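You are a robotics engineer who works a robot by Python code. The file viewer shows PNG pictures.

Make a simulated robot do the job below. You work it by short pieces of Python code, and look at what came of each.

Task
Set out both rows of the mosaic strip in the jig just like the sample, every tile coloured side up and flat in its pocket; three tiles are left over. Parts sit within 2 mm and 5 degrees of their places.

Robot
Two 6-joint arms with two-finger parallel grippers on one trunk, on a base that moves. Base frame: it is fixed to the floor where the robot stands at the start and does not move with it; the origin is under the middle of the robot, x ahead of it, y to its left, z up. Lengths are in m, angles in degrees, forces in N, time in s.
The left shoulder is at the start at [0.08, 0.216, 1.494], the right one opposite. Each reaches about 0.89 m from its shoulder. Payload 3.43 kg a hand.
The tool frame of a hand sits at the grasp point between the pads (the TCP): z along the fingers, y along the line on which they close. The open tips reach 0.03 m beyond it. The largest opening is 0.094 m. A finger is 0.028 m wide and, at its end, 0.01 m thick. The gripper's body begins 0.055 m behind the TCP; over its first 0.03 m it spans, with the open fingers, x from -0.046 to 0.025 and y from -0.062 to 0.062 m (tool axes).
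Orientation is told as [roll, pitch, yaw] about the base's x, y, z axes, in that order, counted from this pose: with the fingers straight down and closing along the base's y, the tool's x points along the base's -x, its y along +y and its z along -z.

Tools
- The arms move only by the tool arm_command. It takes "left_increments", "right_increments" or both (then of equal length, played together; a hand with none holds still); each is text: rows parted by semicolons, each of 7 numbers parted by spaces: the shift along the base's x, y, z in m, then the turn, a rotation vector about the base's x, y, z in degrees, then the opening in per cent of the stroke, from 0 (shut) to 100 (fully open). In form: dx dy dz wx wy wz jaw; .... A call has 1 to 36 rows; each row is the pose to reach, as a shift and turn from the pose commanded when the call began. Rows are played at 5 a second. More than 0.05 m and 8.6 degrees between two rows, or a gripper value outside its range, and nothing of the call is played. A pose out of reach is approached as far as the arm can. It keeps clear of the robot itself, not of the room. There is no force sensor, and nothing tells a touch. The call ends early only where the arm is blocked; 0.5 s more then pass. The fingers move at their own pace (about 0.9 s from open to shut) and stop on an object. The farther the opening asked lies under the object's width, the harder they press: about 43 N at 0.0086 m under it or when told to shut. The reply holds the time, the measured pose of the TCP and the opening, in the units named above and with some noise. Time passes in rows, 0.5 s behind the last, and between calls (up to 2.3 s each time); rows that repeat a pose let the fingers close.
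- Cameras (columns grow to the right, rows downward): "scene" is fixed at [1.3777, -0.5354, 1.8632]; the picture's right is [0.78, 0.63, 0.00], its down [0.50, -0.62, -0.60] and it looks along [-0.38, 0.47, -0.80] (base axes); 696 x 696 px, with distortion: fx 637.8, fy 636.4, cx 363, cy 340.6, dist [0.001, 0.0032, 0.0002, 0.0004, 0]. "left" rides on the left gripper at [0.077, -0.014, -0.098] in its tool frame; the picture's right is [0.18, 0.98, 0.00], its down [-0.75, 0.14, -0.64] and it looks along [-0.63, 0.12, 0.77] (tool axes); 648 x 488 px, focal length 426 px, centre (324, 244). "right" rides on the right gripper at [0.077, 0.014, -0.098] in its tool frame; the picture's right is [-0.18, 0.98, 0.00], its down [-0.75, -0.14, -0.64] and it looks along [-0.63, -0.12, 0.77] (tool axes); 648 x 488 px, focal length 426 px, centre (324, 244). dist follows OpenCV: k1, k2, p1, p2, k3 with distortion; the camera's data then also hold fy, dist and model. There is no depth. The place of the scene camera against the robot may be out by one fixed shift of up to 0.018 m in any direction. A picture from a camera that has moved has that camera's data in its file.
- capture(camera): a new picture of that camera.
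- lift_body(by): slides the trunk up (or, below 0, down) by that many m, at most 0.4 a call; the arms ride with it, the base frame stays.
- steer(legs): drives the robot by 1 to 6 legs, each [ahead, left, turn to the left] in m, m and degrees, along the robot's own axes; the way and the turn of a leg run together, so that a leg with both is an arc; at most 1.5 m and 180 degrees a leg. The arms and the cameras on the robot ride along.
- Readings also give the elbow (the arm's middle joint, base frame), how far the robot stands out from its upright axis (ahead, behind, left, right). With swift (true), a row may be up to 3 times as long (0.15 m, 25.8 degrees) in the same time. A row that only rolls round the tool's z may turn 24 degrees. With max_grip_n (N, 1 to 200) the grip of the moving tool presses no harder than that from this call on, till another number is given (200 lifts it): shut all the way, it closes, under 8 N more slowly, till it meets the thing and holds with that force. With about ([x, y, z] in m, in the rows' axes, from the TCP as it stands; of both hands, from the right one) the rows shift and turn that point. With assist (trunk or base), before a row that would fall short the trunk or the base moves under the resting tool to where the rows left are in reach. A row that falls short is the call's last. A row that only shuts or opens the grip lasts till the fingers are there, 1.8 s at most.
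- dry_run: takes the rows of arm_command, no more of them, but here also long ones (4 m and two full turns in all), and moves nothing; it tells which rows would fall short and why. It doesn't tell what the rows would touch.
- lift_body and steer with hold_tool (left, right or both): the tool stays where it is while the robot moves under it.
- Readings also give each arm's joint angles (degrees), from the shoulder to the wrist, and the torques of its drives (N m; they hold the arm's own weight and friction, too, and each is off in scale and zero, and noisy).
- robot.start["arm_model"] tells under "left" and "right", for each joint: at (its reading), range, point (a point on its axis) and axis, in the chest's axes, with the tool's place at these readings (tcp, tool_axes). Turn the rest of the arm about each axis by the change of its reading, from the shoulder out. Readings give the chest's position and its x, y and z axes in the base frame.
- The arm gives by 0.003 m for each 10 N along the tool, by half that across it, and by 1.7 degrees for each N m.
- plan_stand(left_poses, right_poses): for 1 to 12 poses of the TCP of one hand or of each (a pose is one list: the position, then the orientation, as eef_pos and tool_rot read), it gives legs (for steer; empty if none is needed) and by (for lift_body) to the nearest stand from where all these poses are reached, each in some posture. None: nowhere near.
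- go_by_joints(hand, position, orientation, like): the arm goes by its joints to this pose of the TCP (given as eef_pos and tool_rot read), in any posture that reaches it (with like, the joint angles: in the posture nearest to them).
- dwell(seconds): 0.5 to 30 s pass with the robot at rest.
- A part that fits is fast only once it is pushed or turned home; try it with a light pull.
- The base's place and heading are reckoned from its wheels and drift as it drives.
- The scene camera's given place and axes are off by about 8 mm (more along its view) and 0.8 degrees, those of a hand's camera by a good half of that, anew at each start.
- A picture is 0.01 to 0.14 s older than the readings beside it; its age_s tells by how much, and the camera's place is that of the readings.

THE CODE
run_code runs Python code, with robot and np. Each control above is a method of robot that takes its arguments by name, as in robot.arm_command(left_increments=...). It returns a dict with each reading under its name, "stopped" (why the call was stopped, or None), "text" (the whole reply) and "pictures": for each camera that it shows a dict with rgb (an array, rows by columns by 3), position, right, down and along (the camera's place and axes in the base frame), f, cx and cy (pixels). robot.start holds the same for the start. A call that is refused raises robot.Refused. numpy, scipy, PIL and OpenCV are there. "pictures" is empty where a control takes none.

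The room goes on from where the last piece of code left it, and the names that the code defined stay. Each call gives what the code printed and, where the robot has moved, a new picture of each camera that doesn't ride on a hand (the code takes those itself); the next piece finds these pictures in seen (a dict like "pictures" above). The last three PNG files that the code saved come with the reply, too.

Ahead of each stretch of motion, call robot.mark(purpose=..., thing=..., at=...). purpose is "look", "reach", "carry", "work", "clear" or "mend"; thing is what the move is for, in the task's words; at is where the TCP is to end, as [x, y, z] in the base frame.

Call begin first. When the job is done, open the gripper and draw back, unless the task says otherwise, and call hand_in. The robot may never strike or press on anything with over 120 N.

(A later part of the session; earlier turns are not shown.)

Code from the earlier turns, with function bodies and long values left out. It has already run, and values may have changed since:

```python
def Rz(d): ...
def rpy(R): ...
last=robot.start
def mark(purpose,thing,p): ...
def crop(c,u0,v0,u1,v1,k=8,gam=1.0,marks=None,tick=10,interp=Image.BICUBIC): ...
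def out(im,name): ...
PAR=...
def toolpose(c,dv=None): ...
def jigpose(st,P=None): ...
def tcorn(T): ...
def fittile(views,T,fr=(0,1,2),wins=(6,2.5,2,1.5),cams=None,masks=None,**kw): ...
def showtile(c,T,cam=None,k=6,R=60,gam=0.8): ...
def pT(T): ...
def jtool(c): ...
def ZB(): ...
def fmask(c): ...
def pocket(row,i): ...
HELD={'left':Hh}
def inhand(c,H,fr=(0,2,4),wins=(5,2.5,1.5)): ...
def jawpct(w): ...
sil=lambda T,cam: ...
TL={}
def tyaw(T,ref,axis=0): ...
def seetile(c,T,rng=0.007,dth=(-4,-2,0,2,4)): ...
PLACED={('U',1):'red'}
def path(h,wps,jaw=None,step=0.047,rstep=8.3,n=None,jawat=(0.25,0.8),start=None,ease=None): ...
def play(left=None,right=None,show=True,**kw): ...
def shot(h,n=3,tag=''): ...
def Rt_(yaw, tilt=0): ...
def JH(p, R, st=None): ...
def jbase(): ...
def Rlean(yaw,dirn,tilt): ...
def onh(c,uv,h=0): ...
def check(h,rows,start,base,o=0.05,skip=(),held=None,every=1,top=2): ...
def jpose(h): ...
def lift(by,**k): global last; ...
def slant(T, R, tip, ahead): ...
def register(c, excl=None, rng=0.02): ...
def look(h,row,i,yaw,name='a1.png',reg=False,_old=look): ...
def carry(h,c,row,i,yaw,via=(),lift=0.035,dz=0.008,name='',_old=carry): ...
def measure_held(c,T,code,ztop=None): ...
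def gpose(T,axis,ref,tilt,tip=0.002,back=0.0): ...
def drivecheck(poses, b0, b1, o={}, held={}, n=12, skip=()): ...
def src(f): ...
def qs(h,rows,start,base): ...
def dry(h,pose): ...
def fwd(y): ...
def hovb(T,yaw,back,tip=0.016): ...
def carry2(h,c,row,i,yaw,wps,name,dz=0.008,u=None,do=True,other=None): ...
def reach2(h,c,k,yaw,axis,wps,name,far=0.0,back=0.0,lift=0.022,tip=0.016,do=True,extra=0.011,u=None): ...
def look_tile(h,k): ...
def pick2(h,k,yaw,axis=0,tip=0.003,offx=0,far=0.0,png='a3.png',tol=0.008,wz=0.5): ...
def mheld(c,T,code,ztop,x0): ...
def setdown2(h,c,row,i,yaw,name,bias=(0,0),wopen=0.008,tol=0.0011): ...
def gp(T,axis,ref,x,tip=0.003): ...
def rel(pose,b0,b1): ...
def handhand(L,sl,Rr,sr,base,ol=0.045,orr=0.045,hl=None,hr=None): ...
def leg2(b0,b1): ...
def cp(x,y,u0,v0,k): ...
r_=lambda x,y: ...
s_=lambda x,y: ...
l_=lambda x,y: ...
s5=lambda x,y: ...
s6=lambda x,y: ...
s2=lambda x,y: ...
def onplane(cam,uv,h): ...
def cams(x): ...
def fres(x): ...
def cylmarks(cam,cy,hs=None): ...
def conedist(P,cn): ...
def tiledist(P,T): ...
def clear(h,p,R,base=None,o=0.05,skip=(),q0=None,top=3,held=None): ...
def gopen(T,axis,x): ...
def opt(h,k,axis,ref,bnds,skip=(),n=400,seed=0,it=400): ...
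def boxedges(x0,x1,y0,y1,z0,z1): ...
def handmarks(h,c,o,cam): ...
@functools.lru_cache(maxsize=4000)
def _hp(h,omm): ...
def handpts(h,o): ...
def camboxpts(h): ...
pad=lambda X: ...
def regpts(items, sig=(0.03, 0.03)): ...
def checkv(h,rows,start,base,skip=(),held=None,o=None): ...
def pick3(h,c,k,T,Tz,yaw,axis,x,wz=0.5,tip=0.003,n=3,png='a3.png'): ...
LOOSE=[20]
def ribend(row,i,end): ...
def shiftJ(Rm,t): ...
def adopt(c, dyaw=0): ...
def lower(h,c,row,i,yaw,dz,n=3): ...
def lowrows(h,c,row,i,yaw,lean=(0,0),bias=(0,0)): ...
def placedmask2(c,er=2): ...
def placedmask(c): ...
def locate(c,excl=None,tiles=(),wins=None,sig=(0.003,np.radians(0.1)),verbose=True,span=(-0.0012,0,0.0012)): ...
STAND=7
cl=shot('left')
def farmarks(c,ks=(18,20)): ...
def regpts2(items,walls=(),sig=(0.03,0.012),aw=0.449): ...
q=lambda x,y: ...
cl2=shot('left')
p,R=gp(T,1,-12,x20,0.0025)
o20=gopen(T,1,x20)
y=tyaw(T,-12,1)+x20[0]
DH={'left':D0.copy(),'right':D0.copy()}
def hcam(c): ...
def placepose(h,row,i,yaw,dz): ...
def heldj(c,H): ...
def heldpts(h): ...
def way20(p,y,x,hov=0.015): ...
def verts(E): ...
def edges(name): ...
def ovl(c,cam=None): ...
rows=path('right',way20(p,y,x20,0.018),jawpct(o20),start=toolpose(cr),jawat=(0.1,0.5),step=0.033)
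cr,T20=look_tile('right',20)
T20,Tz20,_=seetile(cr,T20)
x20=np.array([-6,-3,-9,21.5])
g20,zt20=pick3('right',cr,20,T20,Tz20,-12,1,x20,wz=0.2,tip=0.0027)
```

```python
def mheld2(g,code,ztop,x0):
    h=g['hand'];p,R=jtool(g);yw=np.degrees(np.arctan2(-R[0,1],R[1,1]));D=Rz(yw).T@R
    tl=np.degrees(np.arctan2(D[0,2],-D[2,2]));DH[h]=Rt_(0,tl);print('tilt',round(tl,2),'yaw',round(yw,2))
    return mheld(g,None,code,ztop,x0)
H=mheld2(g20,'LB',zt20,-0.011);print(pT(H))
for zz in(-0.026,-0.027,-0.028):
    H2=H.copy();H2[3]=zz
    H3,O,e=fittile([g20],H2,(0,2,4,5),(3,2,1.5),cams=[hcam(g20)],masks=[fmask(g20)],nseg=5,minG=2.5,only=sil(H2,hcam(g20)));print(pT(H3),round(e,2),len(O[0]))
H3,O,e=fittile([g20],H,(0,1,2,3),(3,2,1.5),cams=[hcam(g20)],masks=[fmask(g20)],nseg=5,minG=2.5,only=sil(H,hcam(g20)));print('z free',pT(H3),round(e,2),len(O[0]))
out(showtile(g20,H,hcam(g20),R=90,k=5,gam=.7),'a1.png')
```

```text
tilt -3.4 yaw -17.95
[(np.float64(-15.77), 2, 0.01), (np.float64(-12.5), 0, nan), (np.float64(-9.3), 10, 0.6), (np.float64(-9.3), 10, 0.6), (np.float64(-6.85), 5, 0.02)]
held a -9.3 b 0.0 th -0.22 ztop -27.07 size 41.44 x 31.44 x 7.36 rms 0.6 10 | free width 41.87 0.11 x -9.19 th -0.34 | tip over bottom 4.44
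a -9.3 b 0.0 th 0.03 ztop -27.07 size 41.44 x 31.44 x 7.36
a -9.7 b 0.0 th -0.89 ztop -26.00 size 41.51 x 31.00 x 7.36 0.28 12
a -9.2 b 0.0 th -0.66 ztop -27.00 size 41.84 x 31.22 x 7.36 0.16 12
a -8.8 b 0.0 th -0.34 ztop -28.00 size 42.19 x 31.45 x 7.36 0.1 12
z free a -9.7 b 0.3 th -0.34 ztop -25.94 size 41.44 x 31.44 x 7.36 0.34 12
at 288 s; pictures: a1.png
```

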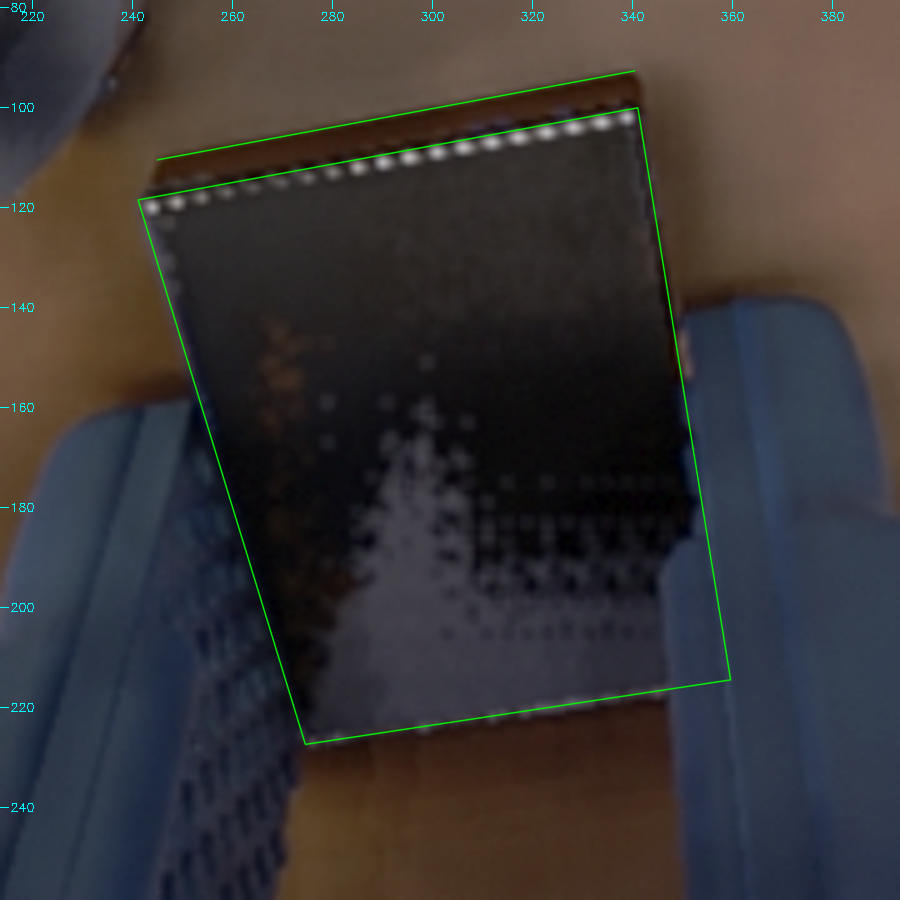

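```python
H[3]=-0.0267;H[0]=-0.0094;HELD['right']=H.copy();LOOSE[:]=[]
pj,Rg=jtool(g20);pg=pj-[0,0,ZB()];yw=-18
wout=[JH(pg+[0.003,0.001,0.03],Rt_(yw,-3.4)),JH(pg+[0.005,0.004,0.085],Rt_(yw,-2)),JH((0.366,pg[1]+0.008,0.182),Rt_(yw,4)),JH((0.295,pg[1]+0.008,0.228),Rt_(yw+3,23)),JH((0.16,pg[1]-0.02,0.235),Rt_(-10,35))]
rowsR=path('right',wout,start=toolpose(g20),step=0.04)
checkv('right',rowsR,toolpose(g20),jbase(),held=heldpts('right'),o=0.032)
x18=np.array([-4,12,5,3.]);T=TL[18];p18,R18=gp(T,1,2,x18,0.0015);o18=gopen(T,1,x18);y18=tyaw(T,2,1)+x18[0]
print(p18,rpy(R18),o18,clear('left',p18,R18,jbase(),o18,(18,),top=6));print(jtool(cl2),rpy(jtool(cl2)[1]),cl['dv'])
def way18(p,y,x,hov=0.018):
    return [JH((0.03,-0.62,0.205),Rlean(10,25,26)),JH((0.14,-0.77,0.24),Rt_(2,33)),JH((0.305,p[1],0.222),Rt_(y,26)),JH((0.378,p[1],0.165),Rt_(y,x[1]+4)),JH(p+[0.0,0.0,0.07],Rt_(y,x[1]+0.5)),JH(p+[0,0,hov],Rt_(y,x[1]))]
rowsL=path('left',way18(p18,y18,x18),jawpct(o18),start=toolpose(cl),step=0.044)
checkv('left',rowsL,toolpose(cl),jbase(),(18,))
```

```text
[  371. -1153.    52.] [ -0.   3. -18.] [ 40.  48. -91.  29.] 0.0 [(8, 'tube', 'held'), (23, 'wall', 'forearm'), (30, 'ringpost', 'cam')]
[  373. -1152.    83.] [  0.   3. -18.] [ 40.  54. -96.  29.] 0.0 [(12, 'tube', 'held'), (22, 'wall', 'box'), (34, 'board2', 'body')]
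[  374. -1150.   119.] [  0.   2. -18.] [  40.   61. -102.   29.] 0.0 [(16, 'tube', 'held'), (22, 'wall', 'box'), (31, 'board2', 'body')]
[  371. -1148.   157.] [  0.  -1. -18.] [  38.   71. -108.   30.] 0.0 [(17, 'tube', 'held'), (30, 'wall', 'box'), (35, 'board2', 'body')]
[  364. -1145.   187.] [  0.  -6. -18.] [  36.   80. -111.   30.] 0.0 [(16, 'tube', 'held'), (41, 'wall', 'box'), (44, 'board2', 'body')]
[  340. -1144.   210.] [  0. -13. -17.] [  30.   93. -112.   28.] 0.0 [(23, 'tube', 'held'), (54, 'ringpost', 'held'), (59, 'board2', 'fingers')]
[  306. -1145.   226.] [  0. -20. -15.] [  24.  107. -113.   27.] 0.0 [(38, 'tube', 'held'), (70, 'ringpost', 'fingers'), (71, 'board2', 'fingers')]
[  275. -1148.   230.] [  0. -25. -14.] [  18.  116. -112.   26.] 0.0 [(56, 'tube', 'held'), (80, 'board2', 'fingers'), (86, 'ringpost', 'fingers')]
[  241. -1153.   233.] [  0. -28. -13.] [  12.  124. -111.   25.] 0.0 [(72, 'tube', 'held'), (89, 'board2', 'held'), (107, 'ringpost', 'fingers')]
[  205. -1161.   234.] [  0. -31. -12.] [   5.  132. -110.   24.] 0.0 [(93, 'tube', 'held'), (121, 'board2', 'held'), (128, 'wedge2', 'held')]
[  177. -1169.   235.] [  0. -34. -11.] [  -0.  138. -108.   24.] 0.0 [(115, 'tube', 'held'), (135, 'rack', 'held'), (146, 'board2', 'held')]
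[  163. -1173.   235.] [  0. -35. -10.] [  -3.  141. -107.   24.] 0.0 [(126, 'tube', 'held'), (135, 'rack', 'held'), (144, 'nozzle0', 'held')]
[  160. -1174.   235.] [  0. -35. -10.] [  -4.  141. -107.   24.] 0.0 [(128, 'tube', 'held'), (135, 'rack', 'held'), (143, 'nozzle0', 'held')]
[ 0.3955 -0.9205  0.0338] [  0.     -12.      -1.5443] 0.04806109775663658 ([(15, 'valve', 'cam'), (18, 'wall', 'box'), (18, 'whitepost', 'cam'), (76, 'redbottle', 'elbow'), (78, 'blackcyl', 'cam'), (86, 'ringpost', 'body')], array([-13.,  43.,   0.,  38.,  -2., -69.,   7.]), np.float64(0.0))
(array([-0.0263, -0.5444,  0.0862]), array([[-0.9707, -0.2195,  0.0973],
       [-0.2102,  0.9727,  0.0979],
       [-0.1162,  0.0746, -0.9904]])) [ 4.3064 -6.6701 12.2168] [ 0.0001 -0.     -0.     -0.0002 -0.0001 -0.0003]
[ -20. -552.  119.] [ 5. -9. 12.] [  -3.  123. -110.  -42.] 0.0 [(159, 'bluecap', 'fingers'), (171, 'green', 'body'), (173, 'bench', 'arm')]
[  -8. -569.  149.] [  5. -13.  11.] [  -4.  129. -112.  -40.] 0.0 [(159, 'green', 'fingers'), (161, 'bluecap', 'fingers'), (174, 'ring2', 'fingers')]
[   8. -590.  180.] [  6. -19.  10.] [  -5.  135. -113.  -36.] 0.0 [(136, 'green', 'fingers'), (170, 'bluecap', 'fingers'), (171, 'glue', 'fingers')]
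[  25. -613.  201.] [  7. -24.   9.] [  -6.  140. -111.  -31.] 0.0 [(110, 'green', 'fingers'), (148, 'glue', 'fingers'), (169, 'ring2', 'fingers')]
[  44. -639.  213.] [  6. -26.   7.] [  -7.  143. -110.  -27.] 0.0 [(87, 'green', 'fingers'), (121, 'glue', 'fingers'), (165, 'ring2', 'fingers')]
[  66. -669.  224.] [  5. -28.   6.] [  -6.  144. -111.  -22.] 0.0 [(72, 'green', 'fingers'), (93, 'glue', 'fingers'), (166, 'ring2', 'fingers')]
[  89. -702.  232.] [  3. -29.   5.] [  -5.  144. -111.  -17.] 0.0 [(66, 'glue', 'fingers'), (70, 'green', 'fingers'), (159, 'redbottle', 'fingers')]
[ 113. -735.  238.] [  2. -31.   3.] [  -4.  144. -109.  -12.] 0.0 [(56, 'glue', 'fingers'), (65, 'green', 'fingers'), (131, 'redbottle', 'fingers')]
[ 137. -766.  240.] [  0. -33.   2.] [  -2.  142. -107.   -8.] 0.0 [(59, 'glue', 'fingers'), (61, 'green', 'fingers'), (110, 'redbottle', 'fingers')]
[ 163. -797.  240.] [  0. -32.   1.] [   1.  138. -108.   -4.] 0.0 [(65, 'glue', 'fingers'), (71, 'green', 'fingers'), (98, 'redbottle', 'fingers')]
[ 192. -828.  238.] [  0. -31.   1.] [   6.  133. -108.    0.] 0.0 [(78, 'glue', 'fingers'), (97, 'green', 'fingers'), (100, 'redbottle', 'fingers')]
[ 223. -858.  235.] [  0. -29.   0.] [  11.  126. -107.    3.] 0.0 [(105, 'glue', 'fingers'), (105, 'whitepost', 'fingers'), (116, 'redbottle', 'fingers')]
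[ 254. -885.  232.] [  0. -28.  -0.] [  15.  119. -106.    5.] 0.0 [(89, 'whitepost', 'fingers'), (99, 'redbottle', 'elbow'), (104, 'valve', 'fingers')]
[ 283. -907.  227.] [  0. -27.  -1.] [  20.  111. -104.    7.] 0.0 [(71, 'whitepost', 'fingers'), (82, 'valve', 'fingers'), (89, 'redbottle', 'elbow')]
[ 309. -922.  221.] [ -0. -25.  -2.] [  24.  104. -103.    8.] 0.0 [(63, 'whitepost', 'fingers'), (71, 'valve', 'fingers'), (86, 'redbottle', 'elbow')]
[ 343. -924.  201.] [ -0. -21.  -2.] [  29.   92. -100.    8.] 0.0 [(48, 'whitepost', 'fingers'), (54, 'valve', 'fingers'), (81, 'wall', 'fingers')]
[ 374. -921.  172.] [ -0. -17.  -2.] [ 35.  77. -96.   7.] 0.0 [(46, 'wall', 'box'), (50, 'valve', 'fingers'), (51, 'whitepost', 'fingers')]
[ 390. -921.  137.] [ -0. -14.  -2.] [ 38.  66. -90.   7.] 0.0 [(27, 'wall', 'box'), (50, 'valve', 'fingers'), (55, 'whitepost', 'fingers')]
[ 396. -920.   98.] [ -0. -12.  -2.] [ 40.  55. -83.   7.] 0.0 [(19, 'wall', 'box'), (43, 'valve', 'body'), (45, 'whitepost', 'body')]
[ 396. -920.   69.] [ -0. -12.  -2.] [ 41.  49. -77.   7.] 0.0 [(19, 'wall', 'box'), (28, 'valve', 'cam'), (29, 'whitepost', 'cam')]
[ 396. -920.   55.] [ -0. -12.  -2.] [ 42.  45. -75.   7.] 0.0 [(19, 'wall', 'box'), (22, 'valve', 'cam'), (23, 'whitepost', 'cam')]
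[ 396. -920.   52.] [ -0. -12.  -2.] [ 42.  44. -74.   7.] 0.0 [(18, 'wall', 'box'), (21, 'valve', 'cam'), (22, 'whitepost', 'cam')]
at 288 s; pictures: none, as the robot has not moved
```

```python
b0=jbase();b1=(-0.29,-0.22,32.0,b0[3]);bm=(-0.33,-0.62,14.0,b0[3])
print(PAR['J6'],PAR['J7'])
for pr,pl in(((0.16,-1.174,0.235),(0.15,-0.90,0.24)),((0.15,-1.19,0.235),(0.14,-0.86,0.24))):
    P0={'right':(np.array(pr),Rt_(-10,35)),'left':(np.array(pl),Rt_(0,35))}
    for h in P0: print(h,clear(h,*P0[h],b0,0.032))
    drivecheck(P0,b0,bm,{'left':.032,'right':.032},{'right':heldpts('right')})
    P1={h:rel(P0[h],b0,bm) for h in P0}
    drivecheck(P1,bm,b1,{'left':.032,'right':.032},{'right':heldpts('right')})
print(leg2(b0,bm),leg2(bm,b1))
```

```text
[ 0.4788 -0.0088  0.8354 -0.0005  0.0009 -0.0243] [ 0.4825 -0.026   0.8335 -0.0005  0.0009 -0.0341]
right ([(130, 'tube', 'fingers'), (143, 'nozzle0', 'fingers'), (143, 'rack', 'elbow')], array([ -20.,   -4.,    0.,  141.,  -20., -107.,   24.]), np.float64(0.0))
left ([(72, 'redbottle', 'fingers'), (93, 'glue', 'fingers'), (158, 'whitepost', 'fingers')], array([ -20.,   -2.,    0.,  140.,   -9., -104.,   10.]), np.float64(0.0))
right ((41, 'glue', 'held'), np.float64(0.73), array([ 0.145, -0.805,  0.235]), array([-0.311, -0.738]), np.float64(0.0)) end (47, 'green', 'held') [ 0.128 -0.668  0.235] max base a -0.285
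left ((59, 'glue', 'fingers'), np.float64(0.18), array([ 0.142, -0.808,  0.24 ]), array([-0.288, -0.975]), np.float64(0.0)) end (212, 'bench', 'arm') [ 0.075 -0.399  0.24 ] max base a -0.285
right ((47, 'green', 'held'), np.float64(0.0), array([ 0.128, -0.668,  0.235]), array([-0.33, -0.62]), np.float64(0.0)) end (81, 'board1', 'fingers') [ 0.161 -0.124  0.235] max base a -0.288
left ((149, 'board1', 'fingers'), np.float64(0.55), array([ 0.069, -0.116,  0.24 ]), array([-0.293, -0.403]), np.float64(0.0)) end (170, 'board1', 'fingers') [0.027 0.115 0.24 ] max base a -0.288
right ([(132, 'nozzle0', 'fingers'), (138, 'tube', 'fingers'), (147, 'rack', 'fingers')], array([ -18.,   -6.,    0.,  144.,  -19., -106.,   22.]), np.float64(0.0))
left ([(67, 'glue', 'fingers'), (69, 'redbottle', 'fingers'), (128, 'green', 'fingers')], array([ -11.,   -4.,    0.,  143.,   -4., -104.,    4.]), np.float64(0.0))
right ((41, 'glue', 'held'), np.float64(0.73), array([ 0.137, -0.822,  0.235]), array([-0.311, -0.738]), np.float64(0.0)) end (49, 'green', 'held') [ 0.121 -0.685  0.235] max base a -0.285
left ((59, 'glue', 'fingers'), np.float64(0.09), array([ 0.136, -0.814,  0.24 ]), array([-0.286, -1.015]), np.float64(0.0)) end (219, 'bench', 'arm') [ 0.059 -0.361  0.24 ] max base a -0.285
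right ((49, 'green', 'held'), np.float64(0.0), array([ 0.121, -0.685,  0.235]), array([-0.33, -0.62]), np.float64(0.0)) end (93, 'board1', 'fingers') [ 0.159 -0.143  0.235] max base a -0.288
left ((165, 'board1', 'fingers'), np.float64(0.45), array([ 0.052, -0.128,  0.24 ]), array([-0.296, -0.44 ]), np.float64(0.0)) end (191, 'board1', 'fingers') [-0.     0.146  0.24 ] max base a -0.288
[0.027122521204220647, 0.43655949743405503, 9.039279027928252] [0.19390908147008257, 0.3540267779493119, 18.0]
at 288 s; pictures: none, as the robot has not moved
```

```python
mark('carry','black tile',wout[-1][0]);play(right=rowsR)
cr=shot('right');H2,o_,e=inhand(cr,HELD['right'],(0,2),(2,1.5));print(pT(H2),e,len(o_),last['right_opening'])
out(np.hstack([crop(cr,0,0,648,488,1,0.8,tick=0)[:480],showtile(cr,HELD['right'],hcam(cr),R=80,k=3,gam=.7)[:480]]),'a1.png')
```

```text
right 13 rows ab [ 0.6038 -1.2039  1.0528] rpy [ -0.03 -35.18  40.83] open 0.0311 read-cam [ 0.0009 -0.0013  0.0002] chest z 1.3764 t 290.6
a -9.6 b 0.0 th 0.05 ztop -26.70 size 41.44 x 31.44 x 7.36 0.5799709369693659 10 0.0311
at 291 s; pictures: scene, a1.png
```

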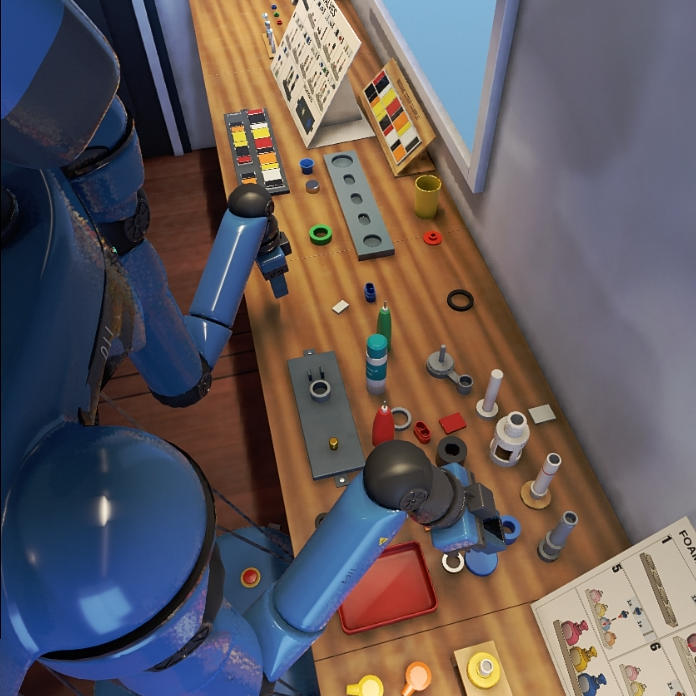

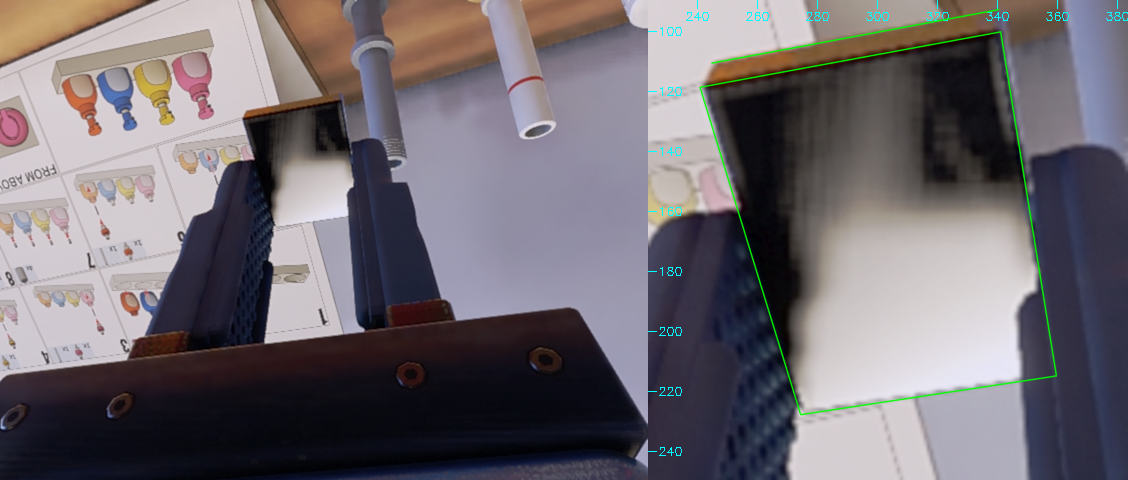

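```python
rowsL=path('left',way18(p18,y18,x18,0.02),jawpct(o18),start=toolpose(cl),step=0.044)
m1=check('left',rowsL,toolpose(cl),jbase(),0.048,(18,))
m2=handhand(rowsL,toolpose(cl),np.zeros((1,7)),toolpose(cr),jbase(),0.048,0.032)
assert m1>=15 and m2>40
mark('reach','white tile',JH(p18,R18)[0]);play(left=rowsL)
cl,T18=look_tile('left',18)
out(crop(cl,0,0,648,400,2,0.7,marks=ovl(cl),tick=0),'a2.png')
```

```text
left worst (18, 'wall', 'box') (21, 'valve', 'cam') row 21 of 22 [ 0.396 -0.92   0.054] | max ik err 0.0 | end (18, 'wall', 'box') [-13.  42.   0.  44.  -1. -74.   7.]
hand to hand [308, 306, 304, 302, 301, 302, 302, 301, 284, 257, 230, 207, 190, 180, 170, 172, 179, 182, 183, 183, 183, 183]
left 22 rows ab [ 0.8468 -0.9578  0.8704] rpy [  0.09 -11.95  49.5 ] open 0.0474 read-cam [ 0.0007 -0.0006 -0.0003] chest z 1.3764 t 295.3
tile a 407.0 b -923.8 th 2.24 ztop  rms 1.09 15 | z free: dz 2.57 0.28 | size [42.18 32.31] 0.05 | tool [ 395.8 -919.4   36.6] [  0.1 -12.   -1.7]
at 295 s; pictures: scene, a1.png, a2.png
```

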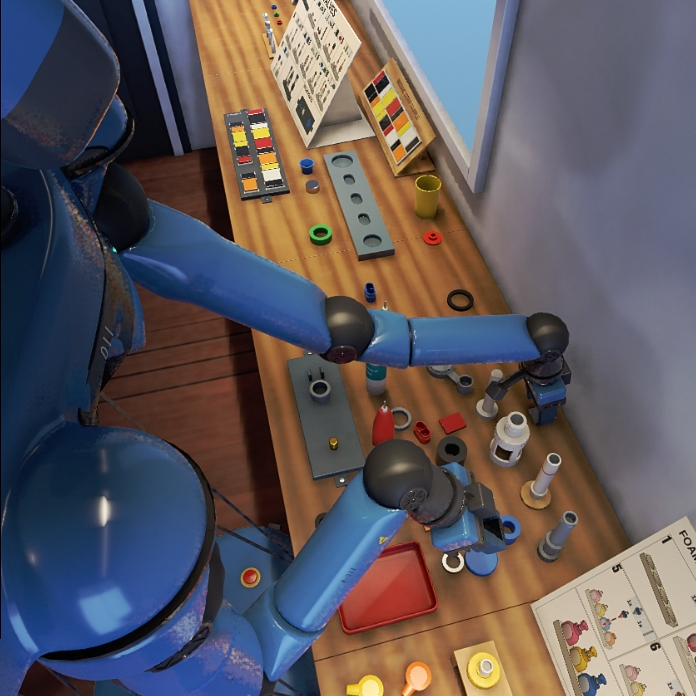

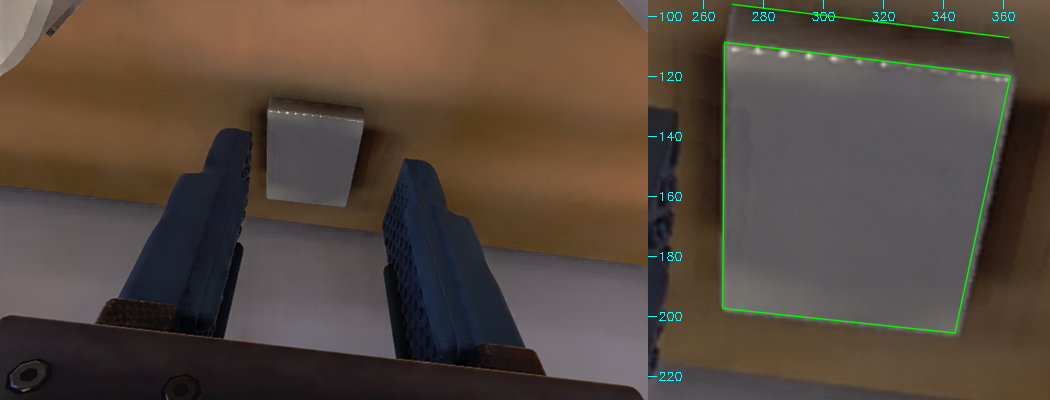

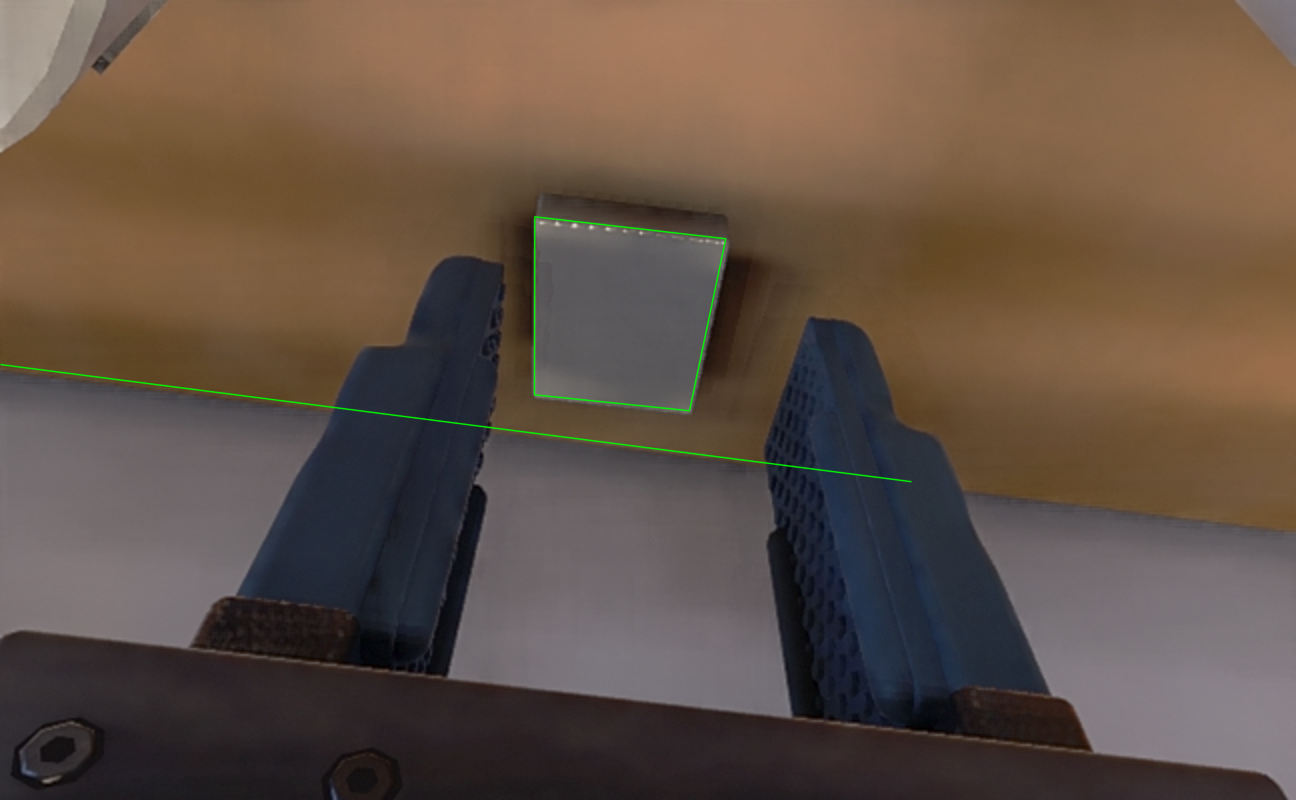

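```python
T18,Tz18,_=seetile(cl,T18);print(pT(Tz18))
Tm=0.4*T18+0.6*Tz18
for x in([-4,12,5,3],[-3,10,5,2],[-3,9,5,2],[-3,9,4,2],[-2,9,5,1],[-3,8,6,2]):
    x=np.array(x,float);pp,RR=gp(Tm,1,2,x,0.0018);print(x,round(gopen(Tm,1,x),4),clear('left',pp,RR,jbase(),0.0474,(18,),top=3)[0])
print(rpy(jtool(cl)[1]))
```

```text
tile a 407.0 b -923.8 th 2.24 ztop  rms 1.09 15 | z free: dz 2.57 0.28 | size [42.18 32.31] 0.05 | tool [ 395.8 -919.4   36.6] [  0.1 -12.   -1.7]
a 405.1 b -923.6 th 2.06 ztop -4.73 size 41.43 x 31.41 x 7.23
[-4. 12.  5.  3.] 0.0481 [(16, 'valve', 'cam'), (18, 'whitepost', 'cam'), (19, 'wall', 'box')]
[-3. 10.  5.  2.] 0.0454 [(13, 'valve', 'cam'), (16, 'wall', 'box'), (21, 'whitepost', 'cam')]
[-3.  9.  5.  2.] 0.0454 [(13, 'valve', 'cam'), (15, 'wall', 'box'), (21, 'whitepost', 'cam')]
[-3.  9.  4.  2.] 0.0453 [(12, 'valve', 'cam'), (14, 'wall', 'box'), (21, 'whitepost', 'cam')]
[-2.  9.  5.  1.] 0.0427 [(10, 'valve', 'cam'), (15, 'wall', 'box'), (23, 'whitepost', 'cam')]
[-3.  8.  6.  2.] 0.0455 [(13, 'valve', 'cam'), (14, 'wall', 'box'), (21, 'whitepost', 'cam')]
[  0.1147 -12.0058  -1.6537]
at 295 s; pictures: none, as the robot has not moved
```

```python
x18=np.array([-3.5,9,5,2.5])
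g18,zt18=pick3('left',cl,18,T18,Tz18,2,1,x18,wz=0.6,tip=0.0018)
print(zt18,jtool(g18)[0],rpy(jtool(g18)[1]))
H=mheld2(g18,'LB',zt18,0.009);print(pT(H))
for zz in(zt18+0.001,zt18,zt18-0.001):
    H2=H.copy();H2[3]=zz
    H3,O,e=fittile([g18],H2,(0,2,4,5),(3,2,1.5),cams=[hcam(g18)],masks=[fmask(g18)],nseg=5,minG=2.5,only=sil(H2,hcam(g18)));print(pT(H3),round(e,2),len(O[0]))
out(showtile(g18,H,hcam(g18),R=90,k=5,gam=.6),'a1.png')
```

```text
left inc [ 0.0015 -0.0007 -0.016  -2.3634  1.8609  0.2654 51.1288] [(15, 'valve', 'cam'), (15, 'wall', 'box'), (20, 'whitepost', 'cam')]
left 4 rows ab [ 0.8459 -0.9612  0.8551] rpy [-0.32 -8.87 49.57] open 0.0314 read-cam [-0.001   0.0004 -0.0008] chest z 1.3764 t 297.9
tool z 20.63 21.08 opening 0.0314
-0.026619009944182943 [ 0.3948 -0.9218  0.0211] [-0.2894 -8.9245 -1.5883]
tilt 8.92 yaw -1.63
[(np.float64(5.25), 4, 0.3), (np.float64(6.18), 3, 0.13), (np.float64(8.54), 1, 0.0), (np.float64(10.64), 7, 0.6), (np.float64(12.09), 8, 0.43)]
held a 12.1 b 0.0 th 1.77 ztop -26.62 size 41.44 x 31.44 x 7.36 rms 0.43 8 | free width 41.64 0.38 x 12.24 th 0.77 | tip over bottom 3.98
a 12.1 b 0.0 th 0.71 ztop -26.62 size 41.44 x 31.44 x 7.36
a 11.2 b 0.0 th -0.62 ztop -25.62 size 41.41 x 31.44 x 7.36 0.23 8
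a 12.2 b 0.0 th 0.00 ztop -26.62 size 41.72 x 31.44 x 7.36 0.4 9
a 13.0 b 0.0 th -0.57 ztop -27.62 size 42.27 x 31.44 x 7.36 0.19 8
at 298 s; pictures: scene, a3.png, a1.png
```

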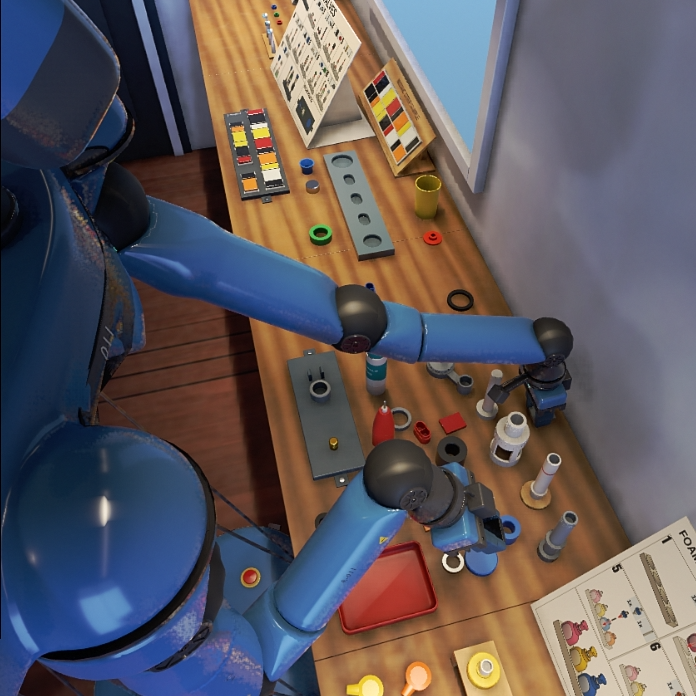

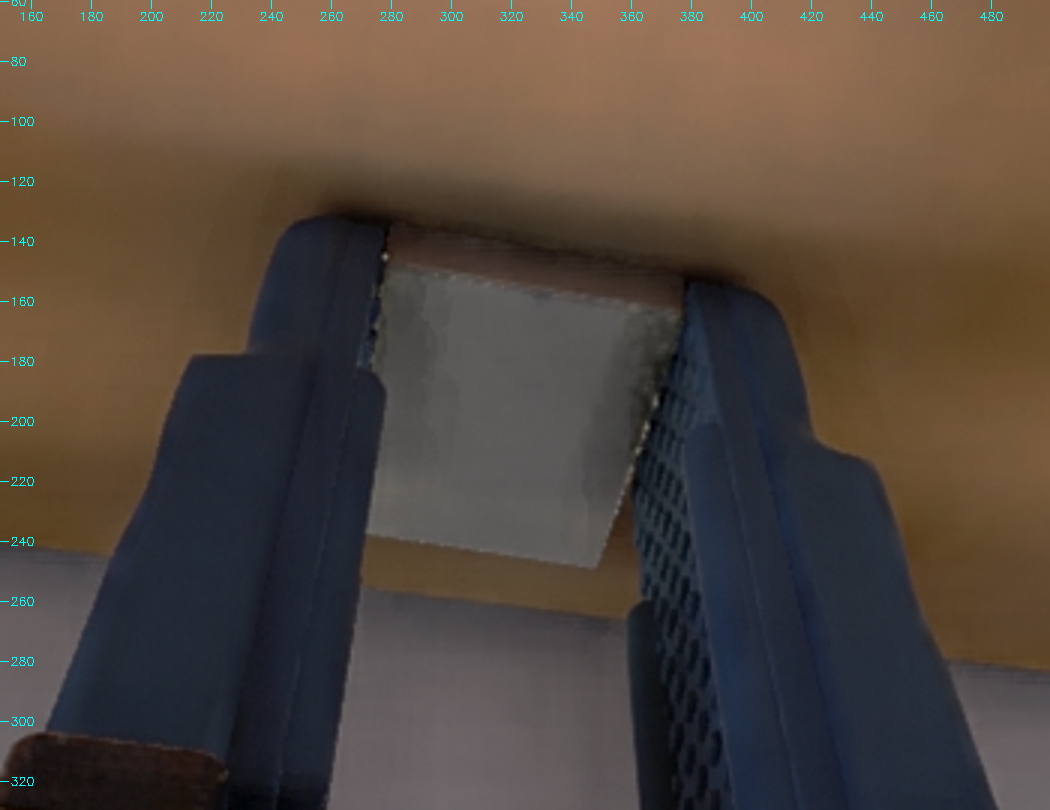

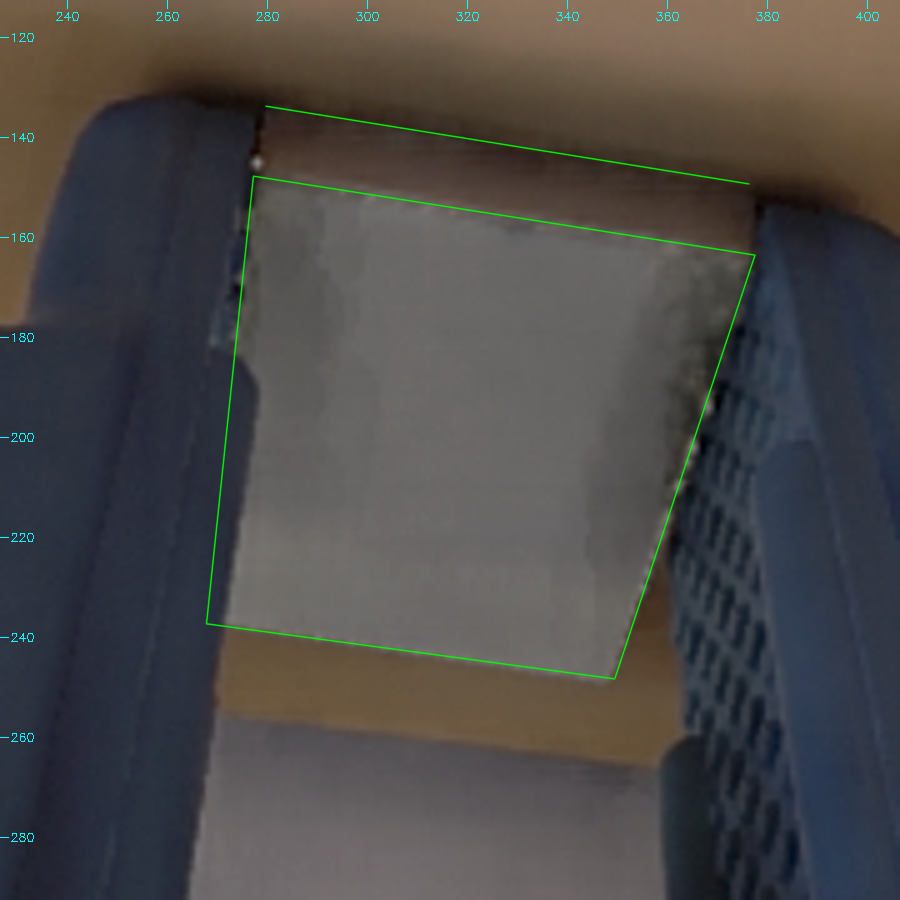

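```python
H[3]=-0.0263;H[0]=0.0118;H[2]=0;HELD['left']=H.copy()
pj,Rg=jtool(g18);pg=pj-[0,0,ZB()];yw=-1.6
wout=[JH(pg+[-0.001,0.0005,0.03],Rt_(yw,9)),JH(pg+[-0.003,0.001,0.08],Rt_(yw,11)),JH((0.374,pg[1]+0.001,0.178),Rt_(yw,17)),JH((0.30,pg[1]+0.004,0.228),Rt_(yw,27)),JH((0.155,-0.90,0.245),Rt_(0,35))]
rowsL=path('left',wout,start=toolpose(g18),step=0.042)
m=checkv('left',rowsL,toolpose(g18),jbase(),held=heldpts('left'),o=0.032)
assert m>=14
mark('carry','white tile',wout[-1][0]);play(left=rowsL)
cl=shot('left');H2,o_,e=inhand(cl,HELD['left'],(0,2),(2,1.5));print(pT(H2),e,len(o_),last['left_opening'])
out(np.hstack([crop(cl,0,0,648,488,1,0.8,tick=0)[:480],showtile(cl,HELD['left'],hcam(cl),R=80,k=3,gam=.7)[:480]]),'a1.png')
```

```text
[ 394. -921.   55.] [-0. -9. -2.] [ 44.  40. -75.   7.] 0.0 [(16, 'wall', 'box'), (22, 'valve', 'cam'), (25, 'whitepost', 'cam')]
[ 393. -921.   89.] [ -0. -10.  -2.] [ 42.  51. -83.   7.] 0.0 [(19, 'wall', 'box'), (38, 'valve', 'body'), (41, 'whitepost', 'body')]
[ 390. -921.  129.] [ -0. -12.  -2.] [ 39.  62. -90.   7.] 0.0 [(23, 'wall', 'held'), (51, 'valve', 'fingers'), (55, 'whitepost', 'fingers')]
[ 379. -921.  169.] [ -0. -16.  -2.] [ 36.  75. -95.   7.] 0.0 [(33, 'wall', 'held'), (54, 'whitepost', 'fingers'), (55, 'valve', 'fingers')]
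[ 356. -920.  198.] [ -0. -20.  -2.] [ 32.  88. -99.   7.] 0.0 [(53, 'wall', 'held'), (53, 'whitepost', 'fingers'), (60, 'valve', 'fingers')]
[ 320. -919.  221.] [  0. -25.  -2.] [  25.  101. -102.    7.] 0.0 [(62, 'whitepost', 'held'), (73, 'valve', 'fingers'), (87, 'redbottle', 'elbow')]
[ 282. -916.  232.] [  0. -28.  -1.] [  20.  112. -104.    7.] 0.0 [(75, 'whitepost', 'held'), (86, 'valve', 'fingers'), (90, 'redbottle', 'elbow')]
[ 245. -913.  238.] [  0. -30.  -1.] [  14.  121. -106.    8.] 0.0 [(95, 'whitepost', 'held'), (102, 'redbottle', 'elbow'), (106, 'valve', 'fingers')]
[ 205. -907.  243.] [  0. -32.  -1.] [   8.  130. -106.    9.] 0.0 [(107, 'redbottle', 'held'), (114, 'whitepost', 'held'), (124, 'glue', 'fingers')]
[ 174. -903.  245.] [  0. -34.  -0.] [   3.  136. -106.    9.] 0.0 [(87, 'redbottle', 'held'), (106, 'glue', 'fingers'), (133, 'whitepost', 'held')]
[ 158. -901.  245.] [  0. -35.  -0.] [   0.  139. -105.   10.] 0.0 [(79, 'redbottle', 'held'), (99, 'glue', 'fingers'), (144, 'whitepost', 'held')]
[ 155. -900.  245.] [ -0. -35.  -0.] [  -0.  140. -105.   10.] 0.0 [(77, 'redbottle', 'held'), (98, 'glue', 'fingers'), (146, 'whitepost', 'held')]
left 12 rows ab [ 0.609  -0.9302  1.0634] rpy [  0.03 -34.93  51.52] open 0.0314 read-cam [-0.     -0.0003  0.0003] chest z 1.3764 t 300.5
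a 12.1 b 0.0 th -0.51 ztop -26.30 size 41.44 x 31.44 x 7.36 0.21887178151513845 10 0.0314
at 301 s; pictures: scene, a1.png
```

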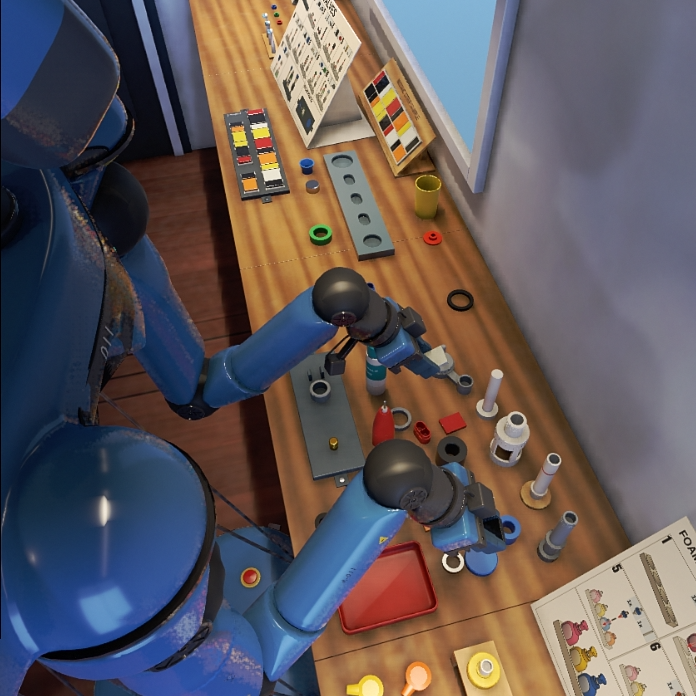

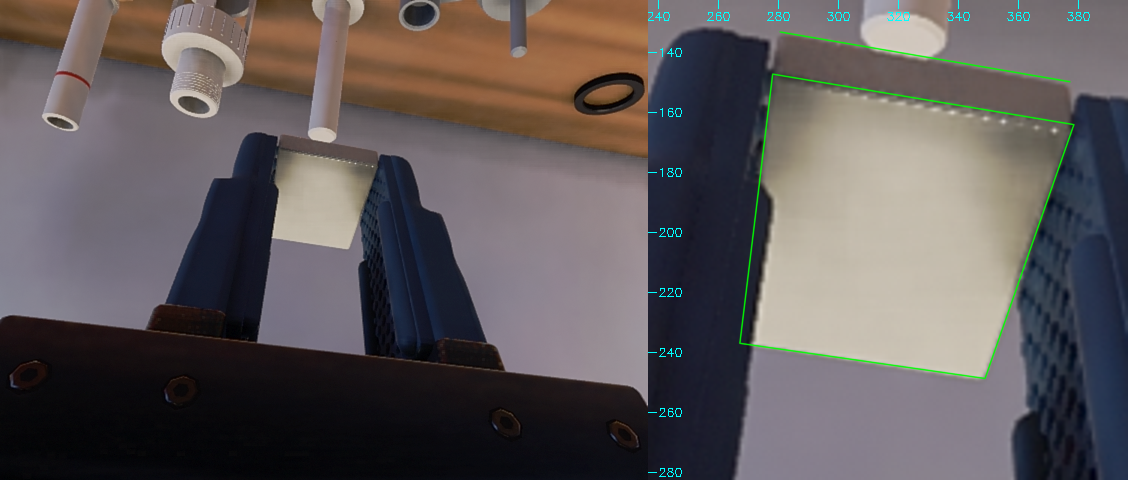

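```python
for c,h in((cl,'left'),(cr,'right')):
    for fr in((0,2,3),(0,2,4)):
        H2,o_,e=inhand(c,HELD[h],fr,(2,1.5));print(h,fr,pT(H2),round(e,2),len(o_))
b0=jbase();print(b0)
for b1 in((-0.29,-0.22,32.0,b0[3]),(-0.29,-0.17,32.0,b0[3]),(-0.30,-0.15,25.0,b0[3])):
    print(b1)
    for h,i,yaws in(('left',8,(90,-90)),('right',1,(90,-90))):
        for yaw in yaws:
            H=HELD[h];q=pocket('L',i)-Rz(yaw)[:2,:2]@H[:2];pp=np.array([q[0],q[1],-0.003-(H[3]-H[6])-ZB()]);RR=Rz(yaw)@DH[h]
            print('  ',h,yaw,(pp*1e3).round(),clear(h,pp,RR,b1,0.04,top=2))
print({k:v for k,v in PLACED.items() if k[0]=='L'});print(robot.start['arm_model']['left'].keys() if isinstance(robot.start['arm_model']['left'],dict) else '')
print([j['range'] for j in robot.start['arm_model']['left']['joints']] if 'joints' in robot.start['arm_model']['left'] else '')
```

```text
left (0, 2, 3) a 12.4 b 0.0 th -0.52 ztop -26.78 size 41.44 x 31.44 x 7.36 0.04 10
left (0, 2, 4) a 12.0 b 0.0 th -0.52 ztop -26.30 size 41.23 x 31.44 x 7.36 0.04 10
right (0, 2, 3) a -9.1 b 0.0 th -0.01 ztop -27.96 size 41.44 x 31.44 x 7.36 0.09 10
right (0, 2, 4) a -9.7 b 0.0 th -0.02 ztop -26.70 size 41.02 x 31.44 x 7.36 0.09 10
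(np.float64(-0.28467490586550964), np.float64(-1.0545657203233754), np.float64(4.960720972071748), np.float64(0.5575636457087185))
(-0.29, -0.22, 32.0, np.float64(0.5575636457087185))
   left 90 [-26. -90.  46.] ([(96, 'bluefun', 'fingers'), (131, 'board1', 'fingers')], array([ -54.,   -3.,    0.,  109.,   -9., -110.,  110.]), np.float64(0.0))
   left -90 [-26. -67.  46.] ([(99, 'bluefun', 'fingers'), (128, 'wedge1', 'fingers')], array([ -39.,   -6.,    0.,  113.,    9., -105.,  -80.]), np.float64(0.0))
   right 90 [-26. 155.  47.] ([(115, 'wedge1', 'fingers'), (116, 'board1', 'fingers')], array([-49.,  30.,   0.,  64.,  -1., -98.,  -9.]), np.float64(0.0))
   right -90 [-26. 137.  47.] ([(117, 'wedge1', 'fingers'), (118, 'board1', 'fingers')], array([-48.,  22.,   0.,  77.,   1., -96., 171.]), np.float64(0.0))
(-0.29, -0.17, 32.0, np.float64(0.5575636457087185))
   left 90 [-26. -90.  46.] ([(96, 'bluefun', 'fingers'), (131, 'board1', 'fingers')], array([ -62.,    1.,    0.,  105.,   -8., -110.,  117.]), np.float64(0.0))
   left -90 [-26. -67.  46.] ([(99, 'bluefun', 'fingers'), (128, 'wedge1', 'fingers')], array([ -48.,   -5.,    0.,  111.,    9., -104.,  -71.]), np.float64(0.0))
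   right 90 [-26. 155.  47.] ([(115, 'wedge1', 'fingers'), (116, 'board1', 'fingers')], array([ -48.,   21.,    0.,   79.,   -1., -103.,  -10.]), np.float64(0.0))
   right -90 [-26. 137.  47.] ([(117, 'wedge1', 'fingers'), (118, 'board1', 'fingers')], array([ -47.,   14.,    0.,   89.,    1., -100.,  170.]), np.float64(0.0))
(-0.3, -0.15, 25.0, np.float64(0.5575636457087185))
   left 90 [-26. -90.  46.] ([(96, 'bluefun', 'fingers'), (131, 'board1', 'fingers')], array([ -60.,    0.,    0.,  106.,   -8., -111.,  122.]), np.float64(0.0))
   left -90 [-26. -67.  46.] ([(99, 'bluefun', 'fingers'), (128, 'wedge1', 'fingers')], array([ -46.,   -6.,    0.,  113.,    9., -103.,  -67.]), np.float64(0.0))
   right 90 [-26. 155.  47.] ([(115, 'wedge1', 'fingers'), (116, 'board1', 'fingers')], array([ -52.,   22.,    0.,   77.,   -1., -103.,  -13.]), np.float64(0.0))
   right -90 [-26. 137.  47.] ([(117, 'wedge1', 'fingers'), (118, 'board1', 'fingers')], array([-51.,  15.,   0.,  87.,   1., -99., 166.]), np.float64(0.0))
{('L', 7): 'small red tile', ('L', 9): 'small black tile', ('L', 10): 'wide orange tile', ('L', 5): 'small yellow tile', ('L', 2): 'black tile', ('L', 3): 'orange tile', ('L', 4): 'yellow tile', ('L', 6): 'black tile'}
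dict_keys(['at', 'range', 'point', 'axis', 'slides', 'tcp', 'tool_axes'])
at 301 s; pictures: none, as the robot has not moved
```

```python
HELD['left'][[0,2,3]]=[0.0122,np.radians(-0.3),-0.0266];HELD['right'][[0,2,3]]=[-0.0094,0,-0.027]
b0=jbase();hp=lambda c:(jtool(c)[0]-[0,0,ZB()],jtool(c)[1])
P0={'left':hp(cl),'right':hp(cr)}
def Jp(h,row,i,yaw,dz):
    o,Rj=jigpose(STAND);p,R=placepose(h,row,i,yaw,dz);return Rj.T@(p-o)-[0,0,ZB()],Rj.T@R
def polar(b,h,j1,r,hh,yaw,tilt):
    s=np.array(b[:2])+Rz(b[2])[:2,:2]@[0.08,0.216 if h=='left' else -0.216];q=s+r*fwd(b[2]+j1);return np.array([*q,hh]),Rlean(yaw,b[2]+j1,tilt)
for b1 in((-0.29,-0.22,32.0,b0[3]),(-0.29,-0.24,26.0,b0[3]),(-0.30,-0.20,22.0,b0[3])):
    P1={h:rel(P0[h],b0,b1) for h in P0};print(b1,{h:(P1[h][0].round(3),rpy(P1[h][1]).round()) for h in P1})
    for h in P1: print('  ',h,clear(h,*P1[h],b1,0.032,held=heldpts(h),top=1))
    sl,sr=JH(*P1['left']),JH(*P1['right']);pt,Rt=Jp('left','L',8,-90,0.008)
    w=[JH((-0.02,0.03,0.14),Rlean(-35,b1[2]-30,17)),JH(pt+[0,0.025,0.02],Rz(6)@Rt),JH(pt,Rt)]
    rl=path('left',w,start=sl);check('left',rl,sl,b1,0.032,held=heldpts('left'));handhand(rl,sl,np.zeros((1,7)),sr,b1,.032,.032)
    print('   ',qs('left',rl,sl,b1)[:,3:].min(0),qs('left',rl,sl,b1)[:,3:].max(0))
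    print('   right end',clear('right',*Jp('right','L',1,90,-0.003),b1,0.04,top=1))
```

```text
(-0.29, -0.22, 32.0, np.float64(0.5575636457087185)) {'left': (array([0.033, 0.119, 0.245]), array([  0., -35.,  27.])), 'right': (array([ 0.161, -0.124,  0.234]), array([  0., -35.,  17.]))}
   left ([(159, 'board1', 'held')], array([ -19.,    0.,    0.,  139.,   -9., -105.,   10.]), np.float64(0.0))
   right ([(81, 'board1', 'fingers')], array([ -20.,   -4.,    0.,  141.,  -21., -106.,   24.]), np.float64(0.0))
left worst (105, 'bluefun', 'fingers') (137, 'wedge1', 'fingers') row 16 of 17 [-0.027 -0.066  0.057] | max ik err 0.0 | end (105, 'bluefun', 'fingers') [ -39.   -6.    0.  115.    9. -107.  -80.]
hand to hand [159, 158, 152, 149, 145, 138, 133, 131, 127, 124, 122, 120, 108, 91, 73, 60, 57]
    [ -39  -11    0  115   -8 -111  -80    0] [ -19   -1    0  140    9 -104    7    0]
   right end ([(115, 'wedge1', 'fingers')], array([-49.,  30.,   0.,  64.,  -1., -98.,  -9.]), np.float64(0.0))
(-0.29, -0.24, 26.0, np.float64(0.5575636457087185)) {'left': (array([0.066, 0.063, 0.245]), array([  0., -35.,  21.])), 'right': (array([ 0.169, -0.191,  0.234]), array([  0., -35.,  11.]))}
   left ([(133, 'board1', 'held')], array([ -19.,    0.,    0.,  139.,   -9., -105.,   10.]), np.float64(0.0))
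   right ([(140, 'board1', 'fingers')], array([ -20.,   -4.,    0.,  141.,  -21., -106.,   24.]), np.float64(0.0))
left worst (105, 'bluefun', 'fingers') (137, 'wedge1', 'fingers') row 15 of 16 [-0.027 -0.066  0.057] | max ik err 0.0 | end (105, 'bluefun', 'fingers') [ -31.  -10.    0.  118.    9. -107.  -82.]
hand to hand [165, 171, 174, 180, 179, 179, 180, 182, 180, 175, 170, 162, 143, 125, 111, 109]
    [ -31  -14    0  118   -7 -111  -82    0] [ -14   -2    0  141   10 -103    6    0]
   right end ([(115, 'wedge1', 'fingers')], array([-54.,  39.,   0.,  48.,  -1., -91., -10.]), np.float64(0.0))
(-0.3, -0.2, 22.0, np.float64(0.5575636457087185)) {'left': (array([0.077, 0.078, 0.245]), array([  0., -35.,  17.])), 'right': (array([ 0.161, -0.184,  0.234]), array([  0., -35.,   7.]))}
   left ([(123, 'board1', 'held')], array([ -19.,    0.,    0.,  139.,   -9., -105.,   10.]), np.float64(0.0))
   right ([(133, 'board1', 'fingers')], array([ -20.,   -4.,    0.,  141.,  -21., -106.,   24.]), np.float64(0.0))
left worst (105, 'bluefun', 'fingers') (137, 'wedge1', 'fingers') row 15 of 16 [-0.027 -0.066  0.057] | max ik err 0.0 | end (105, 'bluefun', 'fingers') [ -35.  -10.    0.  118.    9. -106.  -74.]
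hand to hand [163, 166, 166, 167, 163, 162, 163, 165, 162, 158, 152, 142, 123, 104, 92, 89]
    [ -35  -16    0  118   -7 -110  -74    0] [ -17   -2    0  141    9 -103    7    0]
   right end ([(115, 'wedge1', 'fingers')], array([-56.,  34.,   0.,  58.,  -1., -95., -13.]), np.float64(0.0))
at 301 s; pictures: none, as the robot has not moved
```

```python
for k in range(0,9):
    if 'J%d'%k in PAR: print(k,PAR['J%d'%k])
b1=(-0.29,-0.215,29.0,b0[3]);bm=(-0.33,-0.62,13.0,b0[3])
oo={'left':.032,'right':.032};hd={h:heldpts(h) for h in P0}
drivecheck(P0,b0,bm,oo,hd);Pm={h:rel(P0[h],b0,bm) for h in P0};drivecheck(Pm,bm,b1,oo,hd)
legs=[leg2(b0,bm),leg2(bm,b1)];print(legs)
print('right end',clear('right',*Jp('right','L',1,90,-0.003),b1,0.04,top=1))
print({k:v for k,v in last.items() if 'stand' in k or 'out' in k})
```

```text
0 [0.4639 0.008  0.8356 0.0004 0.0002 0.0016]
1 [ 0.4677 -0.0003  0.8354 -0.0005  0.0009 -0.0088]
2 [ 0.4659  0.0097  0.8354 -0.0005  0.0009 -0.0113]
3 [ 0.4713 -0.0077  0.8354 -0.0005  0.0009 -0.0195]
4 [ 0.469  -0.027   0.8352  0.0005  0.001  -0.0202]
5 [ 0.4681 -0.0282  0.8349  0.0005  0.001  -0.0186]
6 [ 0.4788 -0.0088  0.8354 -0.0005  0.0009 -0.0243]
7 [ 0.4825 -0.026   0.8335 -0.0005  0.0009 -0.0341]
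left ((62, 'green', 'held'), np.float64(0.36), array([ 0.139, -0.719,  0.245]), array([-0.294, -0.896]), np.float64(0.0)) end (207, 'bench', 'arm') [ 0.086 -0.405  0.245] max base a -0.285
right ((41, 'glue', 'held'), np.float64(0.73), array([ 0.144, -0.811,  0.234]), array([-0.312, -0.738]), np.float64(0.0)) end (45, 'green', 'held') [ 0.128 -0.676  0.234] max base a -0.285
left ((129, 'board1', 'held'), np.float64(0.55), array([ 0.084, -0.125,  0.245]), array([-0.294, -0.4  ]), np.float64(0.0)) end (144, 'board1', 'held') [0.05  0.106 0.245] max base a -0.289
right ((45, 'green', 'held'), np.float64(0.0), array([ 0.128, -0.676,  0.234]), array([-0.33, -0.62]), np.float64(0.0)) end (94, 'board1', 'fingers') [ 0.166 -0.143  0.234] max base a -0.289
[[0.023083364052640495, 0.4366719515371147, 8.039279027928252], [0.18307651887048737, 0.3649500141201387, 16.0]]
right end ([(115, 'wedge1', 'fingers')], array([-51.,  31.,   0.,  62.,  -1., -97., -10.]), np.float64(0.0))
{"left joints allow a turn about the tool's z of": [180.0, -160.0], 'stands out': [0.482, 0.368, 0.367, 0.356]}
at 301 s; pictures: none, as the robot has not moved
```

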